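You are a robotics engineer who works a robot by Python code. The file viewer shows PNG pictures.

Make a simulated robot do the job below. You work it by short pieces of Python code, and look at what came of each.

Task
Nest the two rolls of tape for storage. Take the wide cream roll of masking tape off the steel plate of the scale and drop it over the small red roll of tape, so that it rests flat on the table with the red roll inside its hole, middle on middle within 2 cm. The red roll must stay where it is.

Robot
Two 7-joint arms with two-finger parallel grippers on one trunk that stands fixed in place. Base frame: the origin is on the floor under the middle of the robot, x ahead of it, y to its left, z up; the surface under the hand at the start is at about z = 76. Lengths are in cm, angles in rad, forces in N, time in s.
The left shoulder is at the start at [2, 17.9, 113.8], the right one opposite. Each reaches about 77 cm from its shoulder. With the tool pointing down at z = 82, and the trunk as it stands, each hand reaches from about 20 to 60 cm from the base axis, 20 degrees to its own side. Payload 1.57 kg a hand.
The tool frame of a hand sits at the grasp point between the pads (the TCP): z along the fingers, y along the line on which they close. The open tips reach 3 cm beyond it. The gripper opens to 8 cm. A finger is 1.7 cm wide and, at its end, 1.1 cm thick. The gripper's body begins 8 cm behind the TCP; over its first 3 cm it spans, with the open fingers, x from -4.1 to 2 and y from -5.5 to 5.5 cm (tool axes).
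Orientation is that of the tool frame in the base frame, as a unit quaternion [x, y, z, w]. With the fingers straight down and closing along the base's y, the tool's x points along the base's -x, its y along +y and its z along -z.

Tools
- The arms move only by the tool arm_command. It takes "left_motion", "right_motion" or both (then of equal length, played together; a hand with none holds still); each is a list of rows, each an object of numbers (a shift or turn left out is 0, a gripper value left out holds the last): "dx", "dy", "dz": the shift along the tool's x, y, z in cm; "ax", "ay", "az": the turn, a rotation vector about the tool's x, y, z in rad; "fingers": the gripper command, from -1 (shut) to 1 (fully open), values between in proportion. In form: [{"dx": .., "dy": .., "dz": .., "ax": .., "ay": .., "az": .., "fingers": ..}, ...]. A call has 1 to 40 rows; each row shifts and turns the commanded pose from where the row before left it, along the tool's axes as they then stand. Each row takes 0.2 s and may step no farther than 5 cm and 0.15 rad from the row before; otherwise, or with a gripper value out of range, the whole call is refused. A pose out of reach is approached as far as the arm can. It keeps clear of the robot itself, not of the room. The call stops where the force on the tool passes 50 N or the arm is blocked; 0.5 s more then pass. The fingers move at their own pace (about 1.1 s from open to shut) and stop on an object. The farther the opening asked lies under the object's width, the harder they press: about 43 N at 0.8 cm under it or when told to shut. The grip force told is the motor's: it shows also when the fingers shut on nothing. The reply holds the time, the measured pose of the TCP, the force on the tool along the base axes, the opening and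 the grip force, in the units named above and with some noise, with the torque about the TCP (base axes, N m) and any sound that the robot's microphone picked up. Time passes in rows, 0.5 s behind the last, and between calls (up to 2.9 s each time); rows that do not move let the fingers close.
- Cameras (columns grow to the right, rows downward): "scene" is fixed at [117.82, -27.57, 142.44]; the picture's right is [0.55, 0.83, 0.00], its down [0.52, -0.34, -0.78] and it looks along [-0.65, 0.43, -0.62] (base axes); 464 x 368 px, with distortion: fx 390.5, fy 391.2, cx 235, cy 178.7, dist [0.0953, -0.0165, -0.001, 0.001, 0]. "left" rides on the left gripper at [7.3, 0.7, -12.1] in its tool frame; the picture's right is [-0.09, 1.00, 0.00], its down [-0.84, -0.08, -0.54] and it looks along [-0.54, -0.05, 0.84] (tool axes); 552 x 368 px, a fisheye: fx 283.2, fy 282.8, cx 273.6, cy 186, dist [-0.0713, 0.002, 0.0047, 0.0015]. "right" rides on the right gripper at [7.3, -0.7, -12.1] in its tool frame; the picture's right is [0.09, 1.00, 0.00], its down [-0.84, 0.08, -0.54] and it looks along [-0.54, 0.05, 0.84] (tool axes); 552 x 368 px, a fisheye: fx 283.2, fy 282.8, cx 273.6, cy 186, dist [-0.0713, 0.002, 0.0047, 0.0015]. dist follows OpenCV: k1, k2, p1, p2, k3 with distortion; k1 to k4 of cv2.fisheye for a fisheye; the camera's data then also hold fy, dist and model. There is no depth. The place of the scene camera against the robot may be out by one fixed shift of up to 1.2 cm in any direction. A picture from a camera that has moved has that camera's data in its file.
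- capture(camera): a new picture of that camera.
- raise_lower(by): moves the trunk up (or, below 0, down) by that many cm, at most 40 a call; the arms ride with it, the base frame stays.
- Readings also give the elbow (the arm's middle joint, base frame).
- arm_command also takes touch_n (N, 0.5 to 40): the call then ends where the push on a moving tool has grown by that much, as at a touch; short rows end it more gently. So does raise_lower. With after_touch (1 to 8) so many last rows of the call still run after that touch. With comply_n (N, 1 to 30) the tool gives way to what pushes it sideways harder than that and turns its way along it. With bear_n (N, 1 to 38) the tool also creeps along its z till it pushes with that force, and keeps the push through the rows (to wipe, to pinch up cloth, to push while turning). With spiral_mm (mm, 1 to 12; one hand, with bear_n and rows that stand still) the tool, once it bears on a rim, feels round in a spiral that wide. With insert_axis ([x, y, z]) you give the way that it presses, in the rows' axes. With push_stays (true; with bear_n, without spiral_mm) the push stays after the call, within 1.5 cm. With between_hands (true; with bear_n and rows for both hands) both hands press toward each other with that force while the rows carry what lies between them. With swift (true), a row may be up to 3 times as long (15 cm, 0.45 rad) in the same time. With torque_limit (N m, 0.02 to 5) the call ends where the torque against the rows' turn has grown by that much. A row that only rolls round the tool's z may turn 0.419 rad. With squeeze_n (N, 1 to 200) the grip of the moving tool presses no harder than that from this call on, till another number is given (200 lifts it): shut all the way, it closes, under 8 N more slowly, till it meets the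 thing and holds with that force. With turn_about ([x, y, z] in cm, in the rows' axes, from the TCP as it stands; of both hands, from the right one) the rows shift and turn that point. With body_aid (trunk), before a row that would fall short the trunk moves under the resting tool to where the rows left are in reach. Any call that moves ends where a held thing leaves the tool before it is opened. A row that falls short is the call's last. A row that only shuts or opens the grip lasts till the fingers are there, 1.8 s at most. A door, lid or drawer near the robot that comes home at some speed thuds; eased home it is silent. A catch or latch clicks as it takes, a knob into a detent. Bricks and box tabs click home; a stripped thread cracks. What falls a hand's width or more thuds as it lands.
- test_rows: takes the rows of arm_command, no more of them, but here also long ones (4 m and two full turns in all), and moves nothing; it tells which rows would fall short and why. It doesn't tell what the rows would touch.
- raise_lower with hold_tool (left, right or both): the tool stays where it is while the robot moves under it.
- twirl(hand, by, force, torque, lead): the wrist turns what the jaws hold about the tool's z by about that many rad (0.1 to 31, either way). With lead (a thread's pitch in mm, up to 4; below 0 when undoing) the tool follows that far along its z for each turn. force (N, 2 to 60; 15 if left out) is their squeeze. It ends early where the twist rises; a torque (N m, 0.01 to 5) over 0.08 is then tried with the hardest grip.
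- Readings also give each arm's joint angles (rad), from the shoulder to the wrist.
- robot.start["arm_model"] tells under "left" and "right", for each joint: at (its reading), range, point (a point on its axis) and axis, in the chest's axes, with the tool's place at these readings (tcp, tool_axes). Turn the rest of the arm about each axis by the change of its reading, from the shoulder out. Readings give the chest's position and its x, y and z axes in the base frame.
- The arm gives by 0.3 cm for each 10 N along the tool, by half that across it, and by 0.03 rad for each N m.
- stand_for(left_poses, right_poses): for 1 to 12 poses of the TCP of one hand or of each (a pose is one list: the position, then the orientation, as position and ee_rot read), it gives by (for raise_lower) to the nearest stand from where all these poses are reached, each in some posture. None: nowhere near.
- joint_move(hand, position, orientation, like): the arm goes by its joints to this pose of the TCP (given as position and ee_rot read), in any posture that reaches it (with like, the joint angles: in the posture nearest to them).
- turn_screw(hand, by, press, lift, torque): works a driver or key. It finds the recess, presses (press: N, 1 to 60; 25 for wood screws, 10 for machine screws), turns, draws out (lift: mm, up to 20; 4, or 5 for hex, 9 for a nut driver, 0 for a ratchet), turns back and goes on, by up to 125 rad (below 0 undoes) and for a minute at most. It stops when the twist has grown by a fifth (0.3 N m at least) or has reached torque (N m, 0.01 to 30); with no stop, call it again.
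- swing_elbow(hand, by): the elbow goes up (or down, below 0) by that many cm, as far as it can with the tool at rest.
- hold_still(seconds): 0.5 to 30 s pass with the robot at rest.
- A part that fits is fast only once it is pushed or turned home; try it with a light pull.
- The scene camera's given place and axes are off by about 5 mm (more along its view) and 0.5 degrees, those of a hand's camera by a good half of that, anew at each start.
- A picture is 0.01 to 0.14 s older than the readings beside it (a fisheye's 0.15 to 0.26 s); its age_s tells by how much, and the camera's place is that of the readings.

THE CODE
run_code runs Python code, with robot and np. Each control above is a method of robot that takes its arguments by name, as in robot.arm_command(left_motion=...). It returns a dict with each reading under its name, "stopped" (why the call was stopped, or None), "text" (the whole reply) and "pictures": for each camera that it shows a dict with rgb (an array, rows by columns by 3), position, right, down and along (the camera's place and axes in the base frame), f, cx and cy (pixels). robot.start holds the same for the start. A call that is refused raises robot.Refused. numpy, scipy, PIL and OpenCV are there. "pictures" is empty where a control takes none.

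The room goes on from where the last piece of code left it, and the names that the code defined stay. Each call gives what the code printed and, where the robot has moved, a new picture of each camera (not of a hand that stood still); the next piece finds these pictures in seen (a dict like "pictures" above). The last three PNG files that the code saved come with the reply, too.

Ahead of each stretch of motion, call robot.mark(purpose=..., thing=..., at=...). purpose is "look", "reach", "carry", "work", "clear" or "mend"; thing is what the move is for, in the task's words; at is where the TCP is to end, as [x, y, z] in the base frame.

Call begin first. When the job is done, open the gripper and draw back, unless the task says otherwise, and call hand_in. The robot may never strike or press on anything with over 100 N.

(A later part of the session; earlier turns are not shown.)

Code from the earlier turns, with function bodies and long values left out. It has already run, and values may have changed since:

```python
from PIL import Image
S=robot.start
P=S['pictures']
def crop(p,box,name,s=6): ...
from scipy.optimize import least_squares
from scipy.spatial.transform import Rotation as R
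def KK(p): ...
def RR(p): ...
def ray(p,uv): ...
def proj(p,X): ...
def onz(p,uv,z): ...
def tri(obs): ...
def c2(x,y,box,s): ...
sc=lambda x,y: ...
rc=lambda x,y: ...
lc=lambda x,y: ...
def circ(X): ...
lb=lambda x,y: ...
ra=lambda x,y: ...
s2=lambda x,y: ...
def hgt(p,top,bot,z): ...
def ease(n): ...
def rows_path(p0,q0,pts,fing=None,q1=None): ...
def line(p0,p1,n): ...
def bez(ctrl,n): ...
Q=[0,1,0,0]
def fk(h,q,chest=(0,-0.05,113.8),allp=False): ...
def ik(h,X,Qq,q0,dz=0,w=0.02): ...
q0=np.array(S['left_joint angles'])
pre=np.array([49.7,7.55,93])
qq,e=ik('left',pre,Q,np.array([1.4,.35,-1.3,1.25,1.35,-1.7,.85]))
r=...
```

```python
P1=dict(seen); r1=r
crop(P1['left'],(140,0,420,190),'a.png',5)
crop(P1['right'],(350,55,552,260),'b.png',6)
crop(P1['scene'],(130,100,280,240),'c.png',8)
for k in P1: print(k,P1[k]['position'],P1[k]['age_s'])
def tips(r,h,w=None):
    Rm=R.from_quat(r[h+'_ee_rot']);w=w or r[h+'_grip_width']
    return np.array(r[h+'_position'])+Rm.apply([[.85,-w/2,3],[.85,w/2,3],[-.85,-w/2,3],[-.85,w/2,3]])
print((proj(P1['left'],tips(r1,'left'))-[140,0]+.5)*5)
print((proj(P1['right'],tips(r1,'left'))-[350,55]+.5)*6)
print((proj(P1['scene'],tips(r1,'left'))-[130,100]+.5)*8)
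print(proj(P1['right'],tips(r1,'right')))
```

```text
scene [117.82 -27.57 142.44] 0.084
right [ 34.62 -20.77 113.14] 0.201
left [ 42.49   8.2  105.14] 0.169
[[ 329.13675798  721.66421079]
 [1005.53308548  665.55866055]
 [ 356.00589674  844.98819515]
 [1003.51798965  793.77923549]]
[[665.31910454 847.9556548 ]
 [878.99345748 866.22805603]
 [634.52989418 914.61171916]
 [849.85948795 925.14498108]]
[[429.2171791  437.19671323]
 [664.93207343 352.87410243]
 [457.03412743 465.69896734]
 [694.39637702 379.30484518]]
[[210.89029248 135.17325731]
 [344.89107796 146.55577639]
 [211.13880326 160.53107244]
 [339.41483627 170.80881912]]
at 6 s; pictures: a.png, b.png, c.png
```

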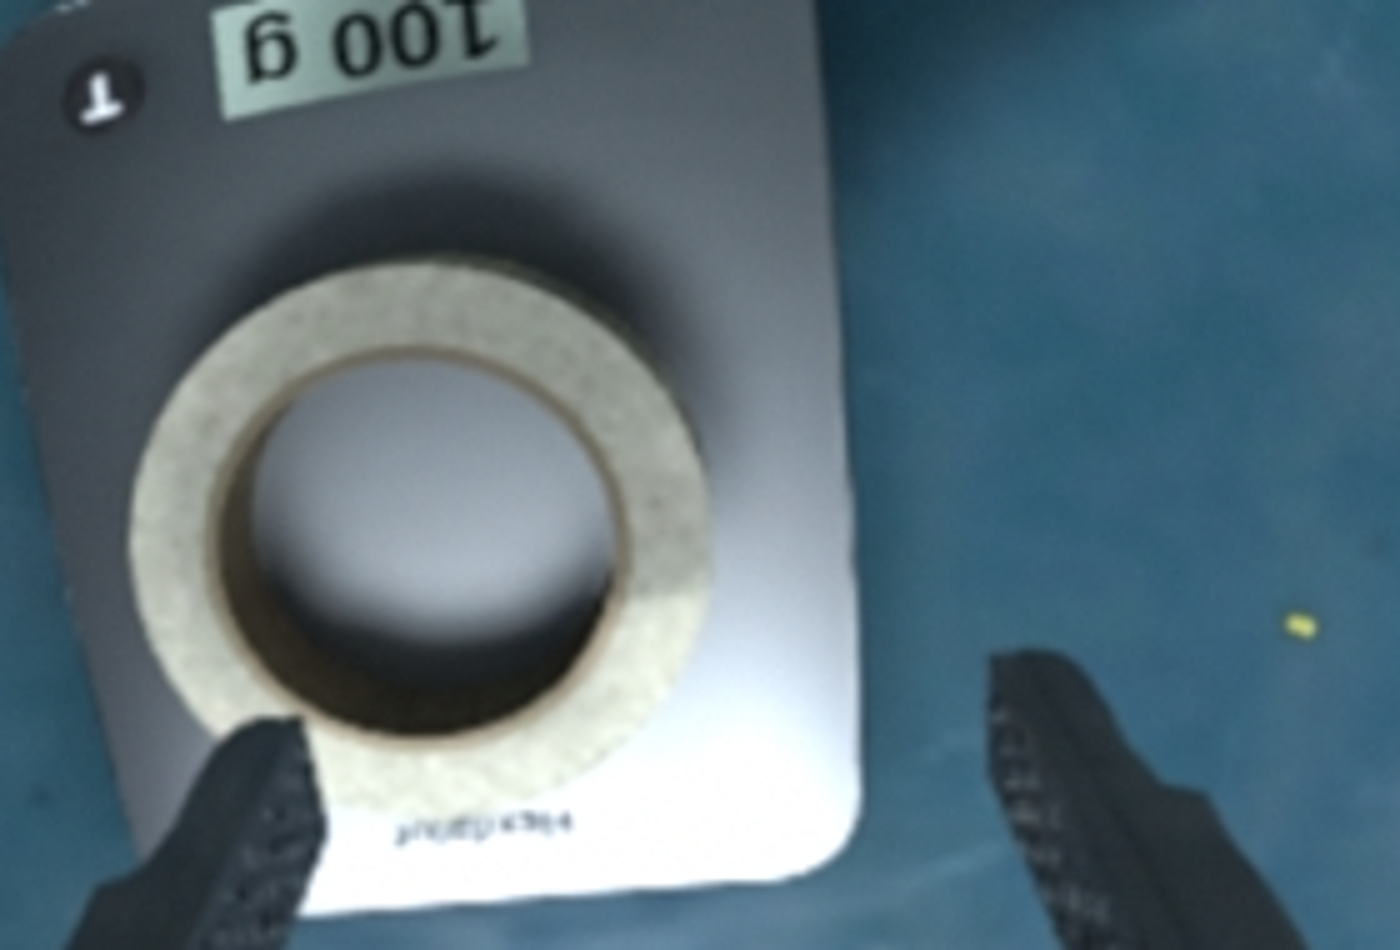

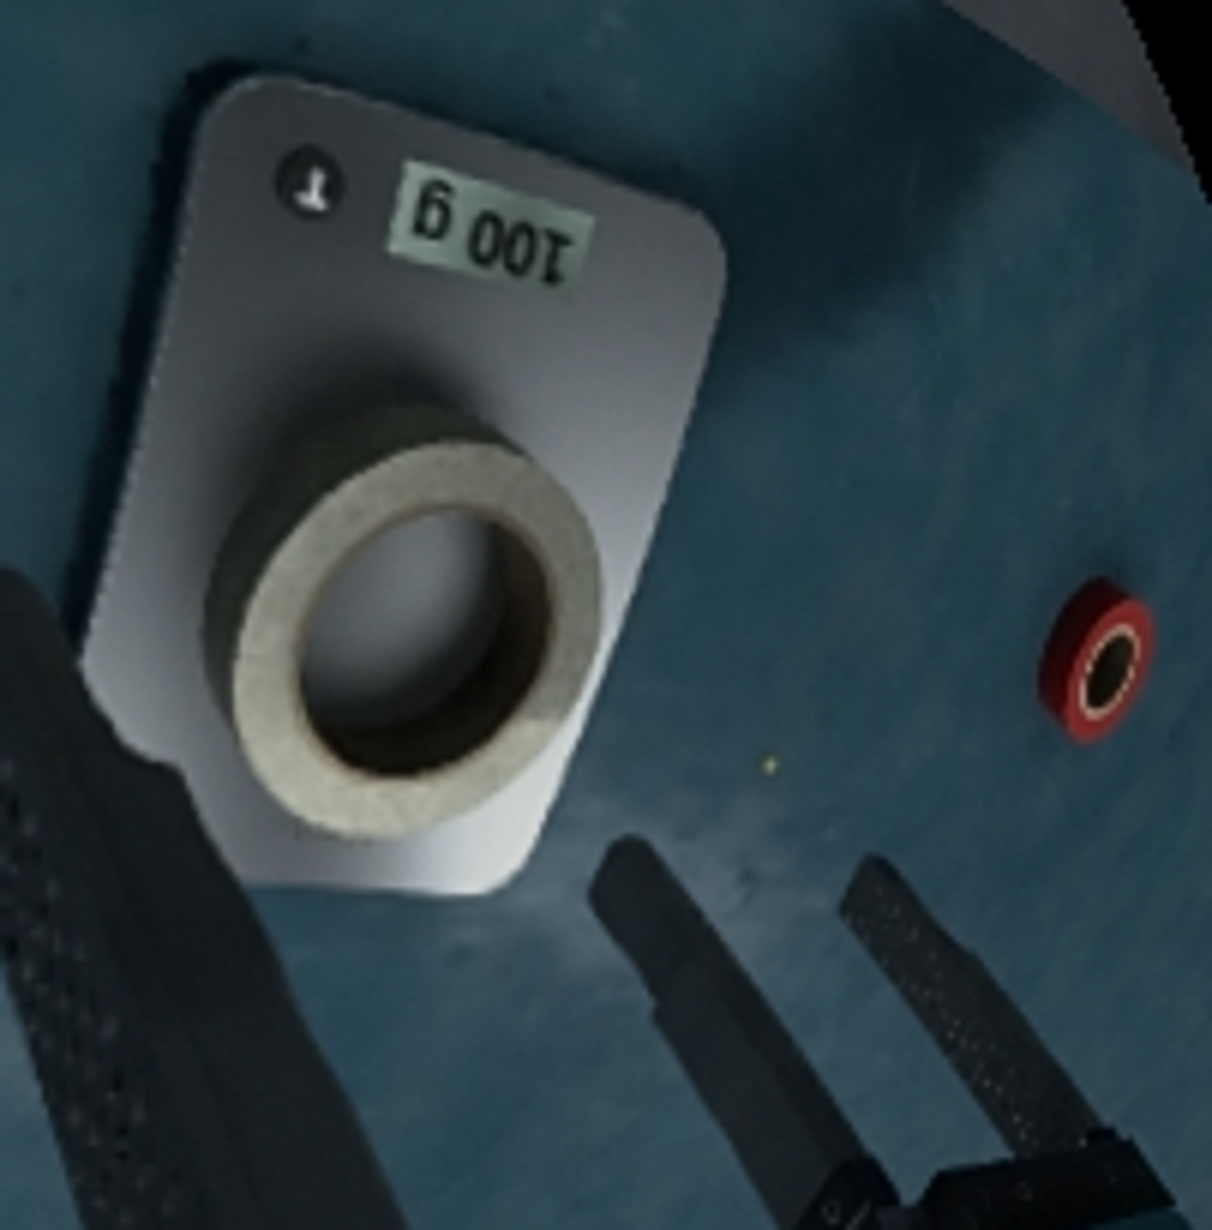

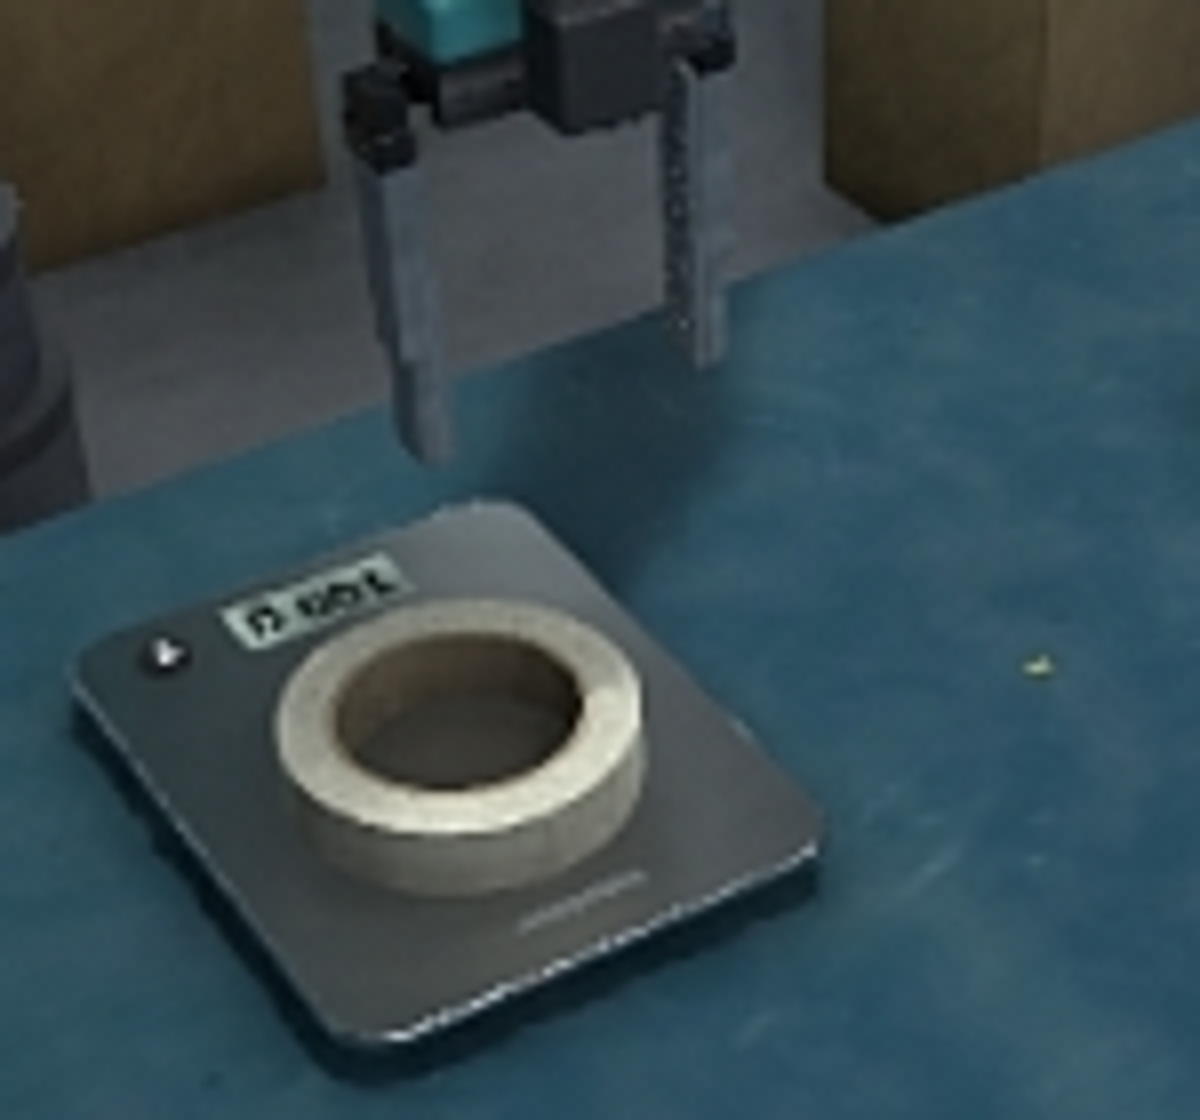

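```python
from scipy.ndimage import map_coordinates, gaussian_filter
caps=[robot.capture(camera='left') for i in range(3)]
for c in caps: print(c['pictures']['left']['position'],c['pictures']['left']['along'],c.get('left_position'),c.get('left_ee_rot'))
capsR=[robot.capture(camera='right') for i in range(3)]
for c in capsR: print(c['pictures']['right']['position'],c['pictures']['right']['along'],c.get('right_position'))
print(caps[0]['text'])
crop(P1['left'],(480,50,540,120),'a.png',12)
```

```text
[ 42.49   8.2  105.14] [ 0.5382 -0.0479 -0.8415] None None
[ 42.49   8.2  105.14] [ 0.5382 -0.0479 -0.8415] None None
[ 42.49   8.2  105.14] [ 0.5382 -0.0479 -0.8415] None None
[ 34.62 -20.77 113.14] [ 0.5402  0.0498 -0.8401] None
[ 34.62 -20.77 113.14] [ 0.5402  0.0498 -0.8401] None
[ 34.62 -20.77 113.14] [ 0.5402  0.0498 -0.8401] None
taken
at 6 s; pictures: a.png
```

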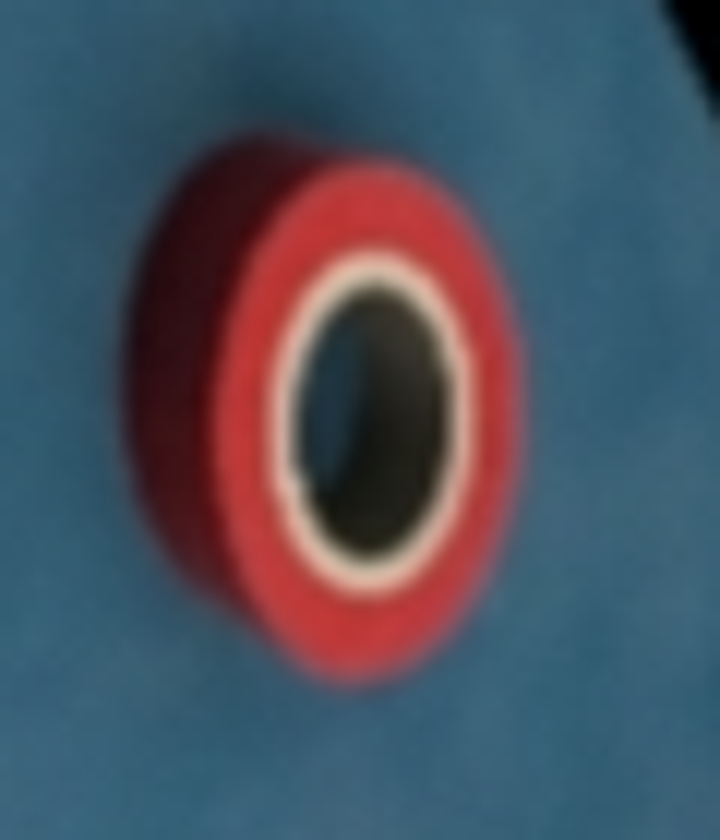

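```python
l1=lambda x,y:c2(x,y,(140,0),5)
r1c=lambda x,y:c2(x,y,(350,55),6)
s1=lambda x,y:c2(x,y,(130,100),8)
l1b=lambda x,y:c2(x,y,(480,50),12)
V={'S':('scene',P['scene']),'R0':('right',P['right']),'L0':('left',P['left']),'R1':('right',P1['right']),'L1':('left',P1['left'])}
def adj(p,e):
    q=dict(p);M=RR(p);q['position']=p['position']+e[:3]@M
    M2=R.from_rotvec(e[3:]).as_matrix().T@M
    q['right'],q['down'],q['along']=M2;return q
LM={'T':{'S':sc(124,370),'R0':rc(281,209),'L0':lc(80,175),'R1':r1c(311,184),'L1':l1(103,98)},
'speck':{'S':sc(779,379),'R0':ra(139,436),'L0':lc(595,357),'R1':r1c(770,765),'L1':l1(1301,626)},
'red':{'S':s2(405,302),'R0':ra(864,294),'L0':lb(417,431),'R1':r1c(1109,672),'L1':l1b(374,422)},
'd1':{'S':sc(166,341),'R0':rc(407,170),'L0':lc(107,142),'R1':r1c(407,157)},
'd2':{'S':sc(291,294),'R0':rc(691,214),'L0':lc(201,115),'R1':r1c(597,214)},
'd3':{'S':sc(314,321),'R0':rc(676,322),'L0':lc(214,164),'R1':r1c(574,300),'L1':l1(529,64)},
'd4':{'S':sc(187,368),'R0':rc(395,274),'L0':lc(121,189),'R1':r1c(387,251),'L1':l1(224,122)}}
CI={'in':{'R0':[rc(*a) for a in [(316,725),(495,560),(668,720),(490,893),(367,606),(616,605),(365,840),(617,842)]],
 'S':[s1(*a) for a in [(335,718),(465,632),(585,703),(460,790)]],
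 'L1':[l1(*a) for a in [(218,545),(415,359),(619,545),(425,737),(560,680),(560,415)]],
 'R1':[r1c(*a) for a in [(301,680),(460,508),(553,610),(390,777)]]},
 'out':{'R0':[rc(*a) for a in [(228,720),(495,471),(753,715),(480,965),(300,545),(680,545),(295,885)]],
 'S':[s1(*a) for a in [(276,725),(465,598),(642,700),(460,832)]],
 'L1':[l1(*a) for a in [(130,540),(420,262),(714,540),(200,360),(190,720),(620,337)]],
 'R1':[r1c(*a) for a in [(233,690),(465,440),(602,600),(370,838)]]}}
tp=tips(r1,'left');tpR=tips(r1,'right')
KN=[('L1',tp[0],l1(303,716)),('L1',tp[1],l1(990,655)),('L1',tp[2],l1(328,835)),('L1',tp[3],l1(987,780)),
    ('R1',tp[1],r1c(868,852)),('R1',tp[3],r1c(838,910)),('S',tp[2],s1(456,457)),('S',tp[3],s1(697,370))]
cams=['scene','right','left']
def BA(wk=1.0):
    names=list(LM)
    x0=np.r_[np.zeros(18),np.concatenate([tri([(V[v][1],uv) for v,uv in LM[n].items()])[0] for n in names]),49.6,3,80.3,3.75,5.55]
    def f(x):
        E={c:x[6*i:6*i+6] for i,c in enumerate(cams)};A={v:adj(p,E[c]) for v,(c,p) in V.items()}
        res=[E['scene'][:3]/.8,E['scene'][3:]/.008,E['right'][:3]/.25,E['right'][3:]/.005,E['left'][:3]/.25,E['left'][3:]/.005]
        for i,n in enumerate(names):
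            for v,uv in LM[n].items(): res.append((proj(A[v],x[18+3*i:21+3*i])[0]-uv)/.5)
        c=x[-5:-2]
        for k,rad in (('in',x[-2]),('out',x[-1])):
            for v,uv in CI[k].items():
                X=onz(A[v],uv,c[2]);d=X-c;d=d/np.linalg.norm(d,axis=1)[:,None]
                res.append(((proj(A[v],c+d*rad)-np.array(uv))/.5).ravel())
        for v,X,uv in KN: res.append(wk*(proj(A[v],X)[0]-uv))
        return np.concatenate(res)
    s=least_squares(f,x0,x_scale='jac');x=s.x
    sd=np.sqrt(np.diag(np.linalg.inv(s.jac.T@s.jac)))
    E={c:x[6*i:6*i+6] for i,c in enumerate(cams)}
    for c in cams: print(c,np.round(E[c],3))
    for i,n in enumerate(names): print(n,np.round(x[18+3*i:21+3*i],2),np.round(sd[18+3*i:21+3*i],2))
    print('cream',np.round(x[-5:],2),np.round(sd[-5:],2),'rms',np.sqrt(np.mean(s.fun**2)),np.round(s.fun[-2*len(KN):]/wk,1))
    return E
BA(.01);E=BA()
```

```text
scene [ 0.114  0.782 -0.63   0.001 -0.001 -0.005]
right [-0.033  0.089 -0.27  -0.004 -0.002  0.   ]
left [ 0.088 -0.168  0.212 -0.013  0.008  0.004]
T [39.71 -2.55 77.41] [0.2  0.19 0.2 ]
speck [54.22 22.42 75.9 ] [0.21 0.2  0.22]
red [46.98 40.11 77.69] [0.21 0.21 0.22]
d1 [ 3.843e+01 -5.000e-02  7.733e+01] [0.2  0.19 0.21]
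d2 [38.37  6.13 77.32] [0.2  0.19 0.21]
d3 [40.88  6.04 77.37] [0.2  0.19 0.21]
d4 [ 4.092e+01 -7.000e-02  7.737e+01] [0.2  0.19 0.2 ]
cream [50.13  2.98 79.87  3.83  5.68] [0.19 0.18 0.19 0.02 0.02] rms 0.66774654839994 [ 0.3  0.   0.   0.3  0.9  1.   0.2  1.2  1.1  0.8  1.3  0.9  0.3 -2.2
 -0.3 -1.8]
scene [ 0.111  0.387 -0.708 -0.001 -0.    -0.006]
right [ 0.002  0.141 -0.393 -0.004 -0.001  0.001]
left [ 0.115 -0.128  0.101 -0.014  0.008  0.004]
T [39.7  -2.5  77.56] [0.07 0.06 0.12]
speck [54.2  22.44 76.07] [0.08 0.08 0.13]
red [46.97 40.13 77.85] [0.09 0.1  0.13]
d1 [ 3.842e+01 -1.000e-02  7.748e+01] [0.07 0.07 0.13]
d2 [38.36  6.17 77.48] [0.08 0.08 0.13]
d3 [40.87  6.08 77.53] [0.07 0.06 0.12]
d4 [ 4.090e+01 -2.000e-02  7.752e+01] [0.07 0.06 0.12]
cream [50.11  3.02 80.04  3.83  5.67] [0.05 0.04 0.09 0.02 0.02] rms 0.6988805196491049 [ 0.3 -0.5 -0.9 -0.3  0.9  0.3 -0.6  0.5  0.4  0.2  0.6  0.3  0.3 -1.3
 -0.4 -0.9]
at 6 s; pictures: none, as the robot has not moved
```

```python
G=np.array([50.11,7.76,82.0])
robot.mark(purpose="reach",thing="cream roll of masking tape",at=G.tolist())
r=robot.arm_command(left_motion=rows_path(r1['left_position'],r1['left_ee_rot'],line(r1['left_position'],G,8),fing=0.0,q1=Q))
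print(r['text']);r2=r;P2=r['pictures']
crop(P2['left'],(90,30,390,250),'a.png',4)
crop(P2['scene'],(130,120,280,240),'c.png',8)
pr=robot.capture(camera='right')['pictures']['right'];crop(pr,(370,100,500,230),'b.png',8)
```

```text
t: 7.8
left_position: [50.24, 7.67, 83.35]
left_ee_rot: [0.002, 1.0, -0.007, 0.001]
left_wrist_force: [-6.4, 3.8, 25.4]
left_torque: [-0.45, 0.2, -0.1]
left_grip_width: 3.93
left_grasp_force: 0.0
left_joint angles: [1.243, 0.333, -1.328, 1.14, 1.248, -1.548, 0.766]
left_elbow: [29.27, 24.78, 105.36]
right_position: [41.71, -19.97, 101.16]
right_ee_rot: [0.0, 1.0, 0.0, 0.001]
right_wrist_force: [-0.2, 0.4, -0.3]
right_torque: [0.01, -0.03, -0.03]
right_grip_width: 8.01
right_grasp_force: 0.0
right_joint angles: [1.606, 0.857, -1.344, 1.723, -1.508, 1.817, -2.265]
right_elbow: [23.22, -38.13, 115.28]
left joints allow a turn about the tool's z of: [3.665, -2.269]
trunk travel left (down, up): [-19.1, 37.9]
chest position: [-0.32, -0.02, 113.83]
chest axes: [[1.0, 0.0, 0.0022], [0.0, 1.0, -0.0002], [-0.0022, 0.0002, 1.0]]
Traceback (most recent call last):
  File "code12", line 5, in <module>
    crop(P2['left'],(90,30,390,250),'a.png',4)
         ~~^^^^^^^^
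KeyError: 'left'
at 8 s; pictures: scene, left
```

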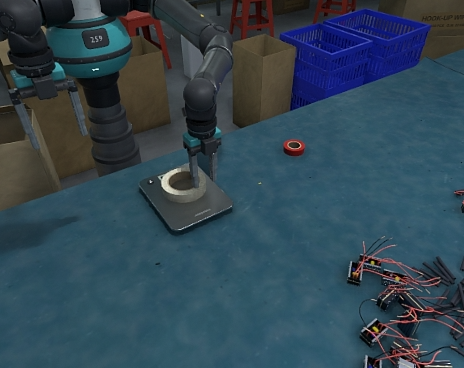

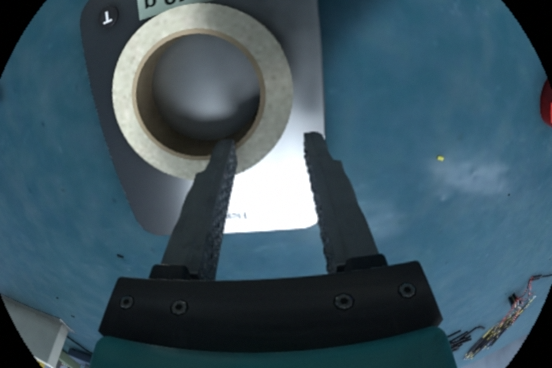

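```python
P2=dict(seen);print(r2['stopped'])
crop(P2['left'],(70,0,390,250),'a.png',4)
crop(P2['scene'],(130,120,280,240),'c.png',8)
pr=robot.capture(camera='right')['pictures']['right'];crop(pr,(350,55,500,230),'b.png',7)
print(rows_path(r1['left_position'],r1['left_ee_rot'],line(r1['left_position'],G,8),fing=0.0,q1=Q))
```

```text
None
[{'dx': -0.01876198957512228, 'dy': 0.007538746150001453, 'dz': 0.42167073958803825, 'ax': 0.0, 'ay': -7.612034062164803e-05, 'az': 0.00015224068124329606, 'fingers': 0.0}, {'dx': -0.05333495015882135, 'dy': 0.02147665964348503, 'dz': 1.2008207345945527, 'ax': 0.0, 'ay': -0.00021677239003790416, 'az': 0.0004335447800758083, 'fingers': 0.0}, {'dx': -0.07941787572668307, 'dy': 0.0321766112629555, 'dz': 1.7971724906612914, 'ax': 0.0, 'ay': -0.0003244228081174984, 'az': 0.0006488456162349968, 'fingers': 0.0}, {'dx': -0.09296737332019998, 'dy': 0.038015453449885765, 'dz': 2.1199397704092746, 'ax': 0.0, 'ay': -0.00038268279456128257, 'az': 0.0007653655891225651, 'fingers': 0.0}, {'dx': -0.09212697919041297, 'dy': 0.038086285878285046, 'dz': 2.119975186623488, 'ax': 0.0, 'ay': -0.00038268279456128273, 'az': 0.0007653655891225655, 'fingers': 0.0}, {'dx': -0.07738897281180863, 'dy': 0.032347497631663565, 'dz': 1.7972579338456451, 'ax': 0.0, 'ay': -0.00032442280811749864, 'az': 0.0006488456162349973, 'fingers': 0.0}, {'dx': -0.051306024886057885, 'dy': 0.02164732754635402, 'dz': 1.2009060685459871, 'ax': 0.0, 'ay': -0.000216772390037904, 'az': 0.000433544780075808, 'fingers': 0.0}, {'dx': -0.01792156897390616, 'dy': 0.007609320888690367, 'dz': 0.4217060269573825, 'ax': 0.0, 'ay': -7.612034062164825e-05, 'az': 0.0001522406812432965, 'fingers': 0.0}]
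at 8 s; pictures: a.png, c.png, b.png
```

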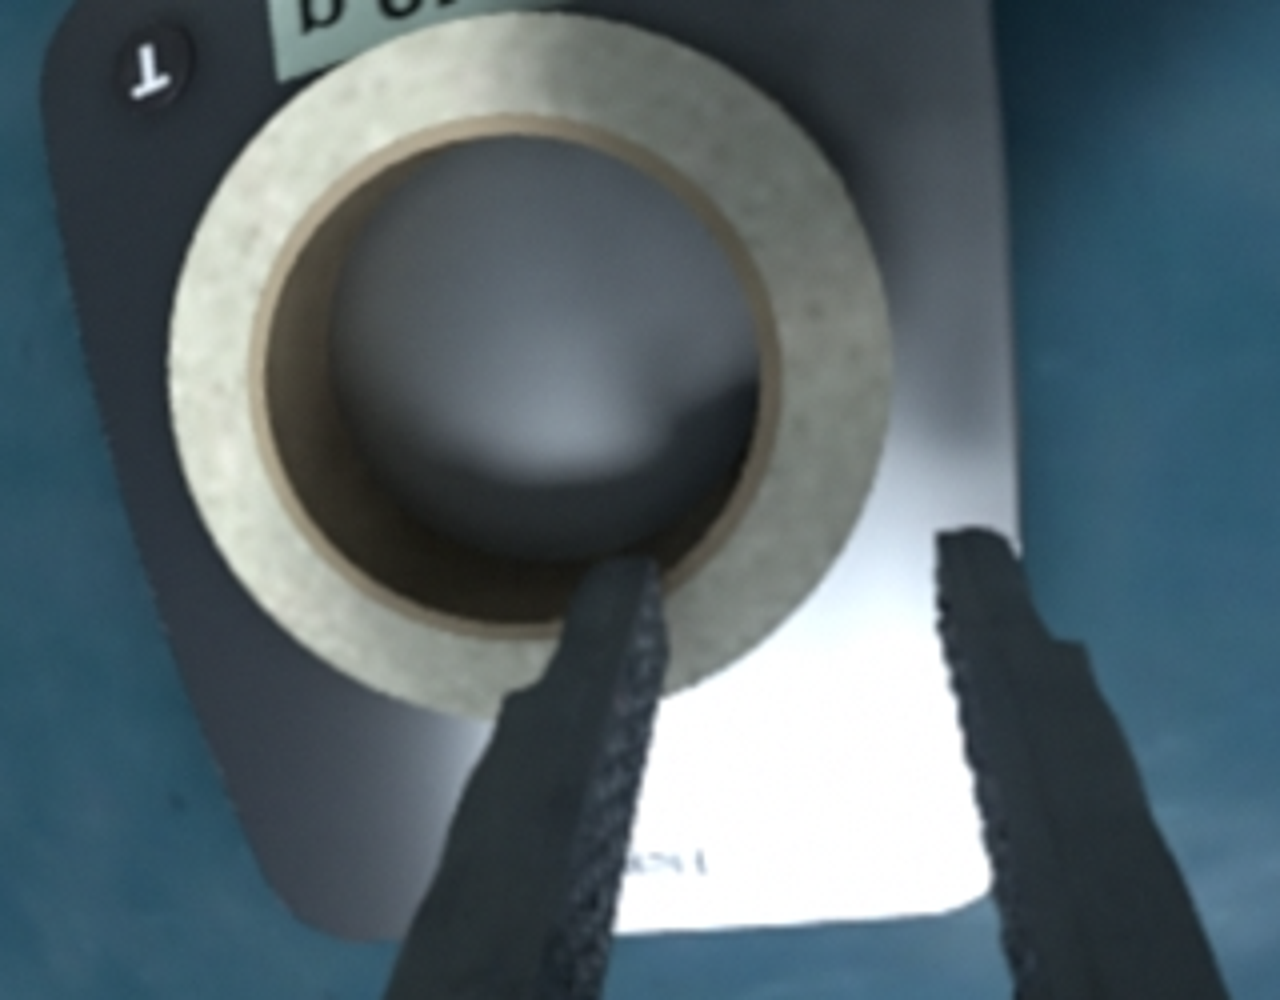

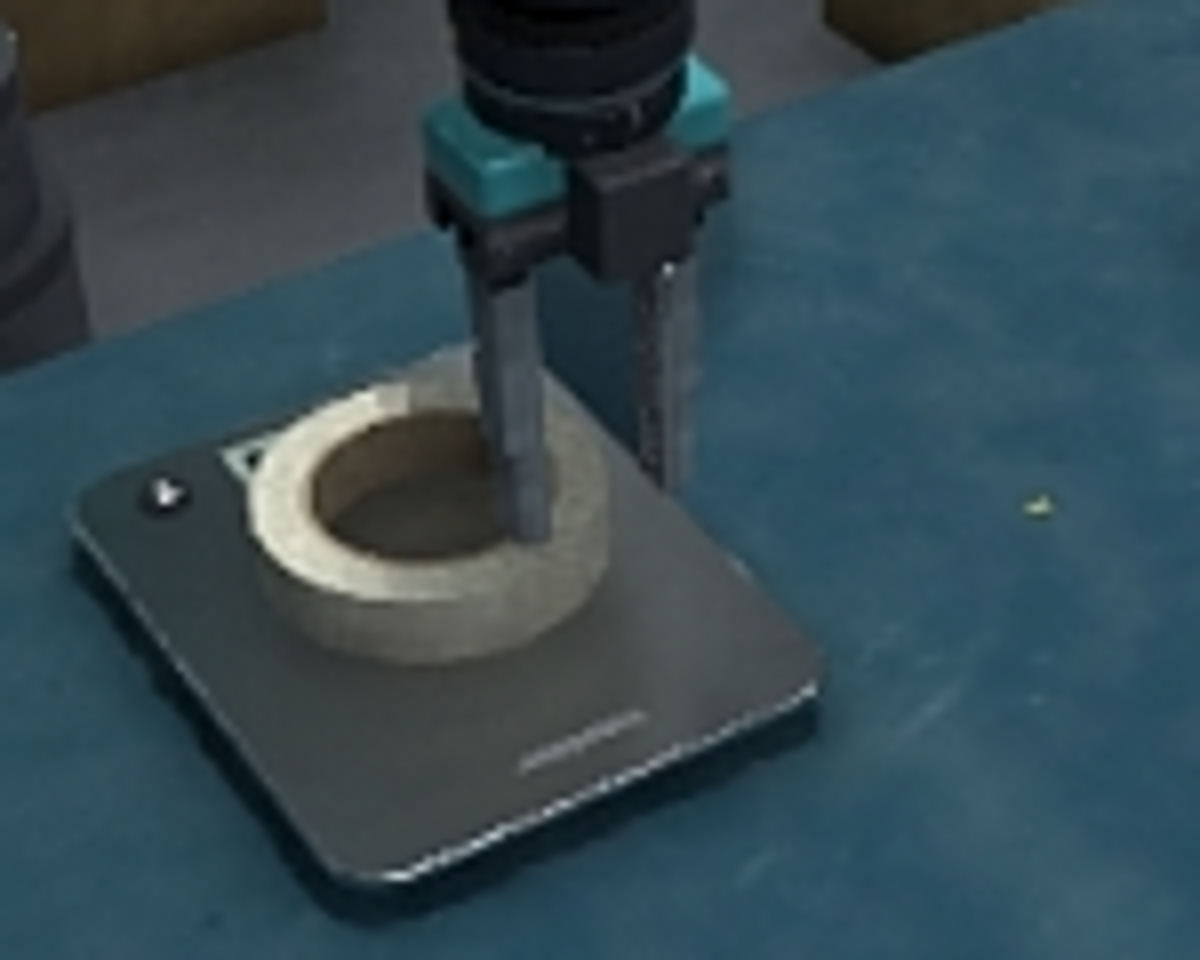

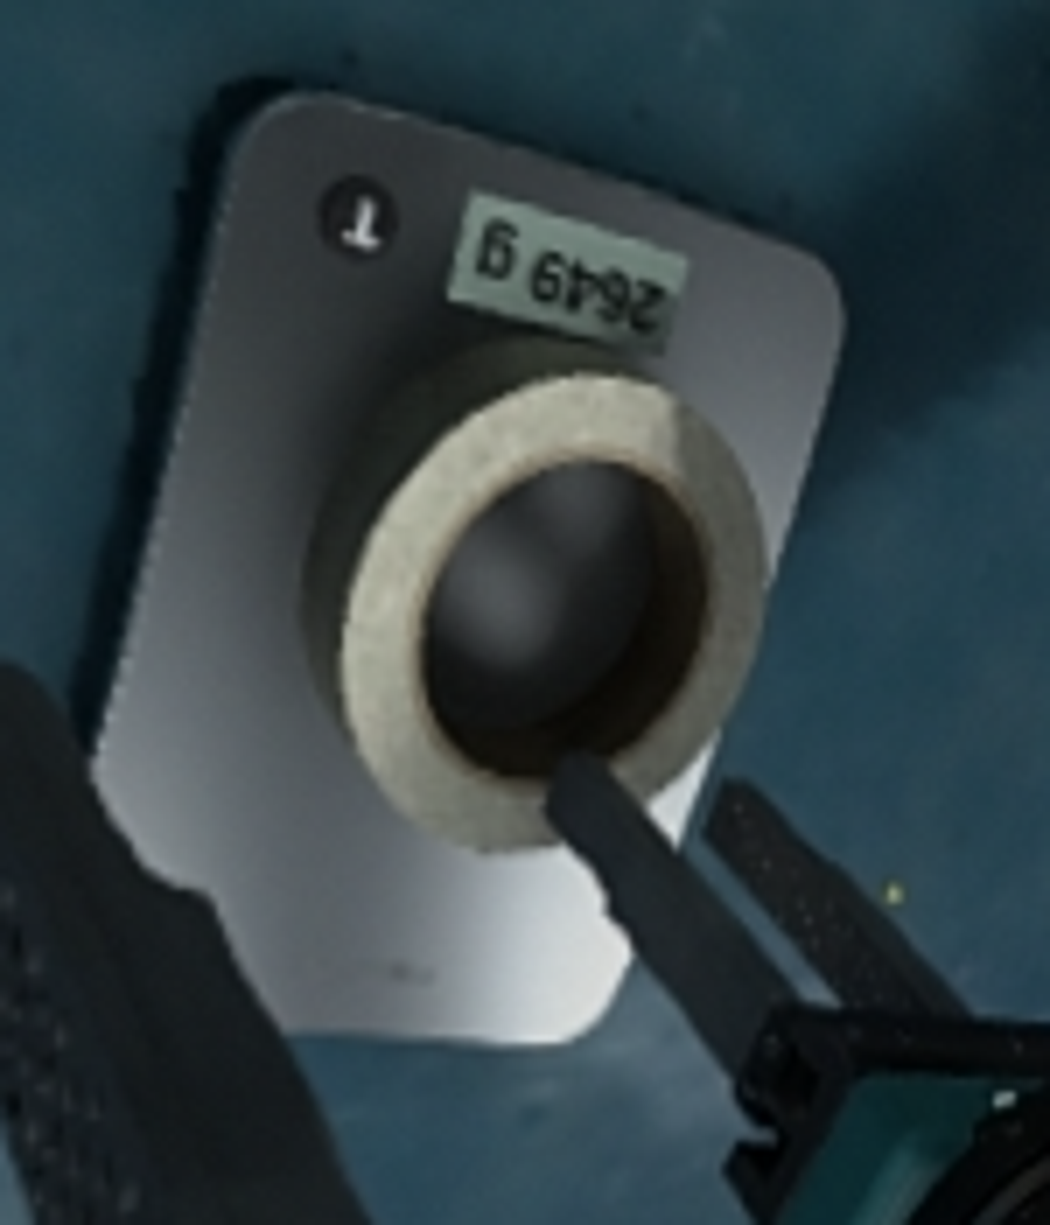

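```python
l2=lambda x,y:c2(x,y,(70,0),4)
s3=lambda x,y:c2(x,y,(130,120),8)
r2c=lambda x,y:c2(x,y,(350,55),7)
AL=adj(P2['left'],E['left']);AS=adj(P2['scene'],E['scene']);AR=adj(pr,E['right'])
for z in (80.0,80.3):
    print(z,'L in',circ(onz(AL,[l2(*a) for a in [(266,380),(515,135),(761,385),(520,623),(340,552),(690,208)]],z)),'out',circ(onz(AL,[l2(*a) for a in [(168,375),(530,12),(892,370),(785,635),(275,622),(785,115)]],z)))
    print('  S in',circ(onz(AS,[s3(*a) for a in [(314,495),(430,411),(425,563),(500,541)]],z)),'R in',circ(onz(AR,[r2c(*a) for a in [(423,665),(600,459),(709,585),(525,779)]],z)))
print('T',onz(AL,[l2(153,70)],77.56),'speck',onz(AL,[(440.5,158.3)],76.05))
print((proj(AL,tips(r2,'left'))-[70,0]+.5)*4, P2['left']['position'])
```

```text
80.0 L in (array([46.29,  3.79,  3.78]), np.float64(0.01)) out (array([46.36,  3.76,  5.64]), np.float64(0.029))
  S in (array([46.64,  3.86,  3.79]), np.float64(0.078)) R in (array([46.69,  3.91,  3.81]), np.float64(0.016))
80.3 L in (array([46.22,  3.89,  3.7 ]), np.float64(0.01)) out (array([46.29,  3.86,  5.53]), np.float64(0.028))
  S in (array([46.99,  3.7 ,  3.77]), np.float64(0.078)) R in (array([46.58,  3.69,  3.77]), np.float64(0.016))
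T [[39.40755973 -2.46410749 77.56      ]] speck [[53.74330791 22.33917317 76.05      ]]
[[653.00148567 580.79073434]
 [925.01024429 556.85754484]
 [670.73406988 681.26082939]
 [930.17062605 659.75143116]] [42.73  8.67 95.23]
at 8 s; pictures: none, as the robot has not moved
```

```python
H=np.array([46.66,8.6,84.3])
robot.mark(purpose="mend",thing="cream roll of masking tape",at=H.tolist())
pts=[G+[0,0,.8],G+[0,0,1.9],G+[-.15,.03,2.6],G+[-.9,.2,2.9],G+[-2.1,.5,2.8],G+[-3.1,.75,2.5],H,H]
r=robot.arm_command(left_motion=rows_path(G,Q,pts));r3=r
print(r['text'])
```

```text
t: 9.7
left_position: [46.68, 8.71, 84.16]
left_ee_rot: [0.001, 1.0, 0.0, -0.001]
left_wrist_force: [0.8, -0.5, -0.2]
left_torque: [0.0, -0.01, 0.03]
left_grip_width: 4.0
left_grasp_force: 0.1
left_joint angles: [1.239, 0.454, -1.346, 1.401, 1.265, -1.592, 0.908]
left_elbow: [27.8, 28.19, 105.34]
right_position: [41.96, -19.92, 101.17]
right_ee_rot: [0.0, 1.0, 0.0, 0.0]
right_wrist_force: [0.2, 0.3, 0.2]
right_torque: [0.03, 0.01, -0.02]
right_grip_width: 8.01
right_grasp_force: 0.0
right_joint angles: [1.607, 0.857, -1.342, 1.721, -1.506, 1.82, -2.265]
right_elbow: [23.29, -38.06, 115.35]
left joints allow a turn about the tool's z of: [3.84, -2.269]
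trunk travel left (down, up): [-19.1, 37.9]
chest position: [0.03, -0.02, 113.77]
chest axes: [[1.0, 0.0, 0.0], [0.0, 1.0, 0.0], [0.0, 0.0, 1.0]]
at 10 s; pictures: scene, left
```

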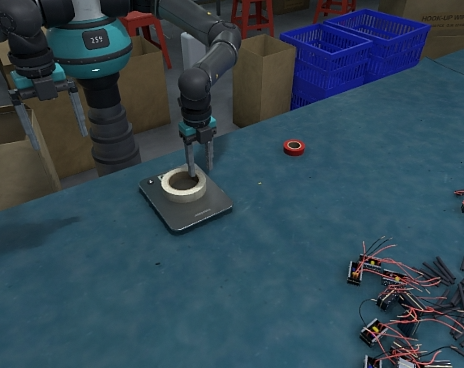

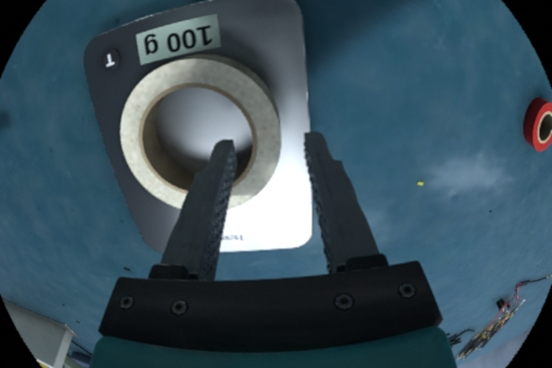

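```python
P3=dict(seen);AL=adj(P3['left'],E['left'])
def ring(c,rad,z,n=120):
    a=np.linspace(0,2*np.pi,n);return np.c_[c[0]+rad*np.cos(a),c[1]+rad*np.sin(a),np.full(n,z)]
from PIL import ImageDraw
def over(p,box,name,s,sets):
    im=Image.fromarray(np.asarray(p['rgb']).astype(np.uint8)).crop(box);im=im.resize((im.width*s,im.height*s),Image.BICUBIC);d=ImageDraw.Draw(im)
    for X,col in sets:
        for u in (proj(p,X)-box[:2]+.5)*s: d.ellipse([u[0]-1.5,u[1]-1.5,u[0]+1.5,u[1]+1.5],fill=col)
    im.save(name)
C=[46.66,3.85]
over(AL,(80,20,360,240),'a.png',5,[(ring(C,3.81,80.05),'red'),(ring(C,5.66,80.05),'red'),(ring(C,3.81,77.55),'blue'),(tips(r3,'left'),'lime'),([[39.7,-2.5,77.56]],'red')])
print(P3['left']['position'],onz(AL,[(420.5,183.7)],76.05))
```

```text
[39.55  9.21 96.32] [[53.95877531 22.35168918 76.05      ]]
at 10 s; pictures: a.png
```

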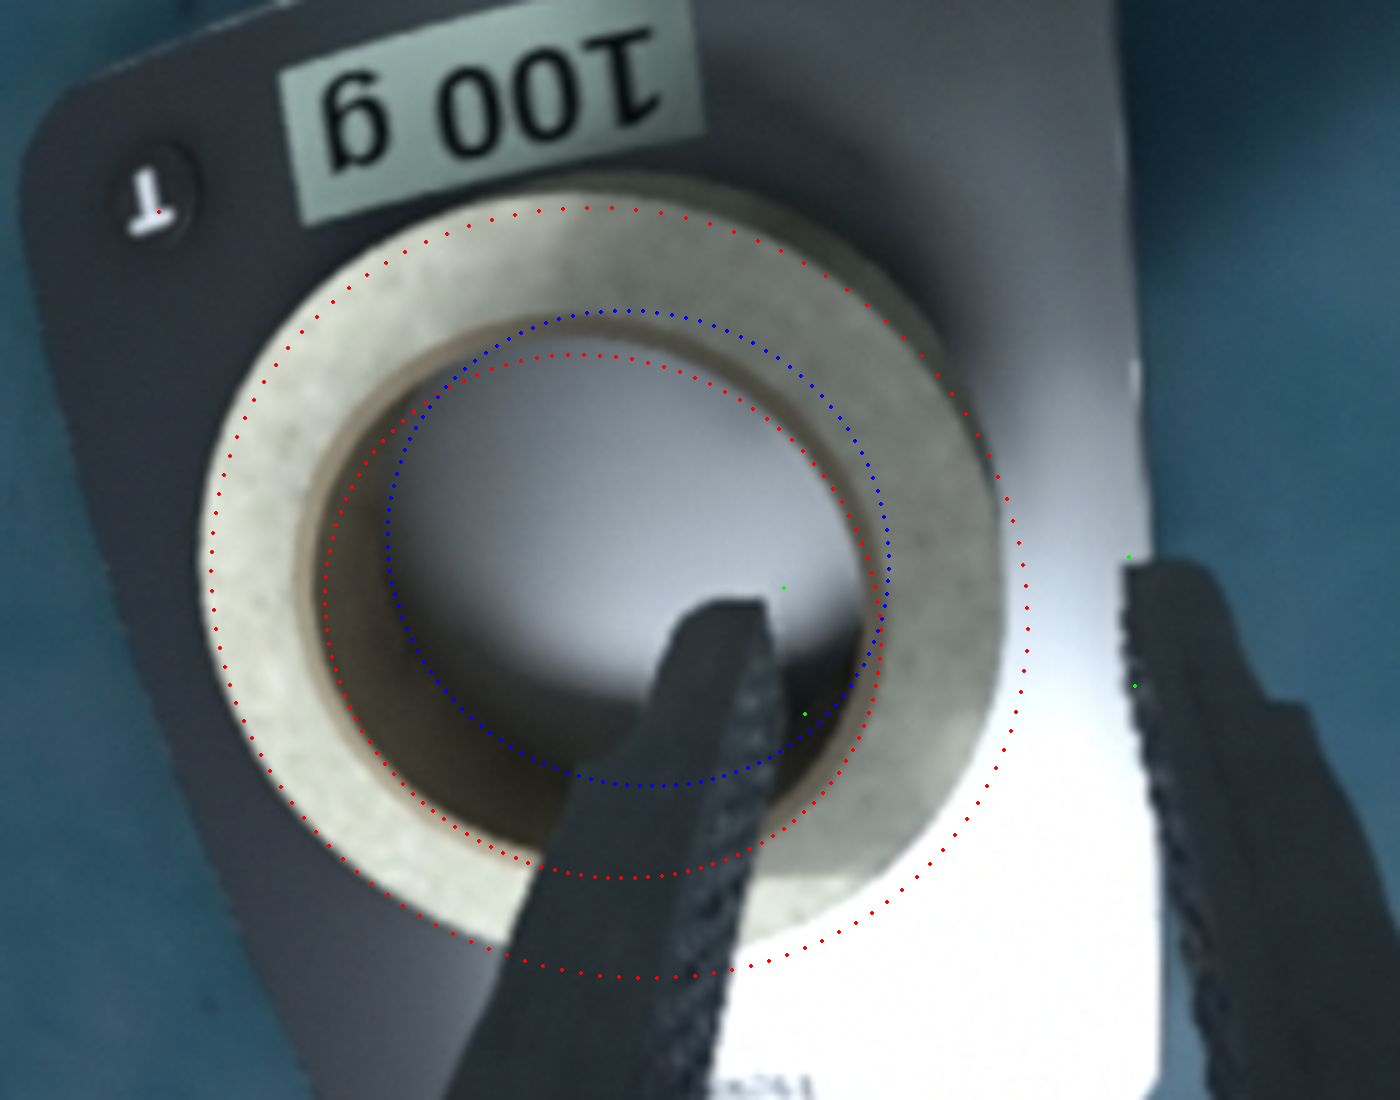

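```python
G2=np.array([46.47,8.5,82.1])
robot.mark(purpose="reach",thing="cream roll of masking tape",at=G2.tolist())
r=robot.arm_command(left_motion=rows_path(H,Q,line(H,G2,4)),touch_n=5)
print(r['stopped'],r['left_position'],r['left_wrist_force'])
if r['stopped'] is None and abs(r['left_wrist_force'][2])<3:
    r=robot.arm_command(left_motion=[dict(fingers=-1),dict(),dict()])
    print(r['text'])
r4=r
```

```text
None [46.67, 8.5, 82.05] [1.1, 0.4, 1.2]
t: 12.2
left_position: [46.66, 8.49, 82.04]
left_ee_rot: [0.001, 1.0, 0.001, -0.001]
left_wrist_force: [0.4, 0.0, 0.6]
left_mean force: [-0.27, -0.37, 0.14]
left_torque: [0.04, -0.02, 0.01]
left_grip_width: 1.78
left_grasp_force: 42.7
left_joint angles: [1.203, 0.442, -1.36, 1.379, 1.236, -1.553, 0.902]
left_elbow: [27.75, 28.06, 104.55]
right_position: [41.96, -19.93, 101.16]
right_ee_rot: [0.0, 1.0, 0.0, 0.0]
right_wrist_force: [0.5, -0.2, -0.6]
right_mean force: [0.05, 0.08, 0.0]
right_torque: [0.02, 0.01, -0.03]
right_grip_width: 8.01
right_grasp_force: 0.1
right_joint angles: [1.607, 0.857, -1.342, 1.721, -1.506, 1.82, -2.265]
right_elbow: [23.29, -38.06, 115.35]
left joints allow a turn about the tool's z of: [3.84, -2.443]
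trunk travel left (down, up): [-19.1, 37.9]
chest position: [0.03, -0.02, 113.77]
chest axes: [[1.0, 0.0, 0.0], [0.0, 1.0, 0.0], [0.0, 0.0, 1.0]]
at 12 s; pictures: scene, left
```

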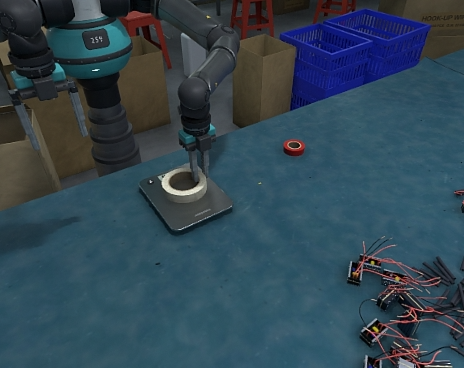

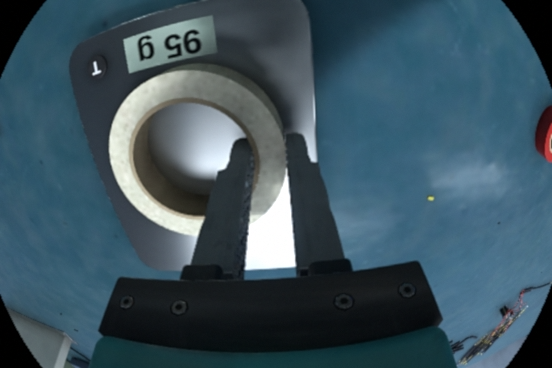

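```python
P4=dict(seen)
T1=np.array([46.9,44.8,84.2])
pts=bez([G2,G2+[0,0,6],G2+[0,4,6],T1+[0,-2,3.5],T1+[0,0,2.5],T1],18)
rows=rows_path(G2,Q,pts)
t=robot.test_rows(left_motion=rows+[dict(dz=3.5)])['text'];print(t)
if 'every row' in t:
    robot.mark(purpose="carry",thing="cream roll of masking tape",at=T1.tolist())
    r=robot.arm_command(left_motion=rows);r5=r;print(r['text'])
```

```text
every row is in reach
Traceback (most recent call last):
  File "code18", line 8, in <module>
    r=robot.arm_command(left_motion=rows);r5=r;print(r['text'])
Refused: row 9 steps farther than a row can; nothing moved
at 12 s; pictures: scene
```

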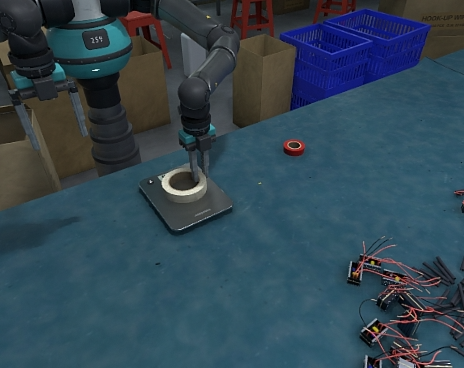

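```python
def arc(ctrl,n):
    d=np.vstack([ctrl[0],bez(ctrl,400)]);s=np.r_[0,np.cumsum(np.linalg.norm(np.diff(d,axis=0),axis=1))]
    return [np.array([np.interp(e*s[-1],s,d[:,k]) for k in range(3)]) for e in ease(n)]
pts=arc([G2,G2+[0,0,6],G2+[0,4,6],T1+[0,-2,3.5],T1+[0,0,2.5],T1],18)
rows=rows_path(G2,Q,pts)
robot.mark(purpose="carry",thing="cream roll of masking tape",at=T1.tolist())
r=robot.arm_command(left_motion=rows);r5=r;print(r['text'])
```

```text
t: 16.1
left_position: [47.09, 44.7, 84.14]
left_ee_rot: [0.001, 1.0, 0.001, -0.001]
left_wrist_force: [0.0, 0.2, -0.6]
left_torque: [0.04, 0.01, 0.01]
left_grip_width: 1.77
left_grasp_force: 43.3
left_joint angles: [1.225, 0.932, -1.239, 0.874, 1.381, -1.48, -0.086]
left_elbow: [20.74, 39.45, 108.28]
right_position: [41.97, -19.93, 101.15]
right_ee_rot: [0.0, 1.0, 0.0, 0.0]
right_wrist_force: [-0.7, 0.1, -0.5]
right_torque: [0.01, 0.01, 0.02]
right_grip_width: 8.01
right_grasp_force: 0.0
right_joint angles: [1.607, 0.857, -1.342, 1.721, -1.506, 1.82, -2.265]
right_elbow: [23.29, -38.06, 115.35]
left joints allow a turn about the tool's z of: [2.793, -3.142]
trunk travel left (down, up): [-19.1, 37.9]
chest position: [0.04, -0.02, 113.76]
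chest axes: [[1.0, 0.0, -0.0001], [0.0, 1.0, 0.0], [0.0001, 0.0, 1.0]]
at 16 s; pictures: scene, left
```

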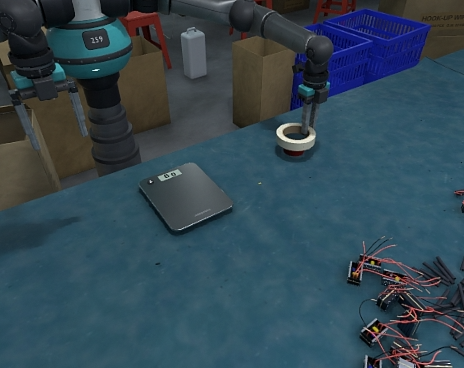

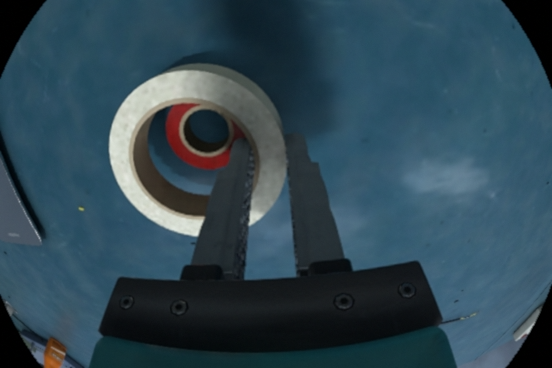

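```python
P5=dict(seen);AL=adj(P5['left'],E['left']);AS=adj(P5['scene'],E['scene'])
crop(P5['left'],(100,50,300,250),'a.png',6)
crop(P5['scene'],(265,110,330,170),'b.png',16)
print(P5['left']['position'],P4['left']['position'])
```

```text
[39.76 45.39 96.15] [39.43  9.09 94.05]
at 16 s; pictures: a.png, b.png
```

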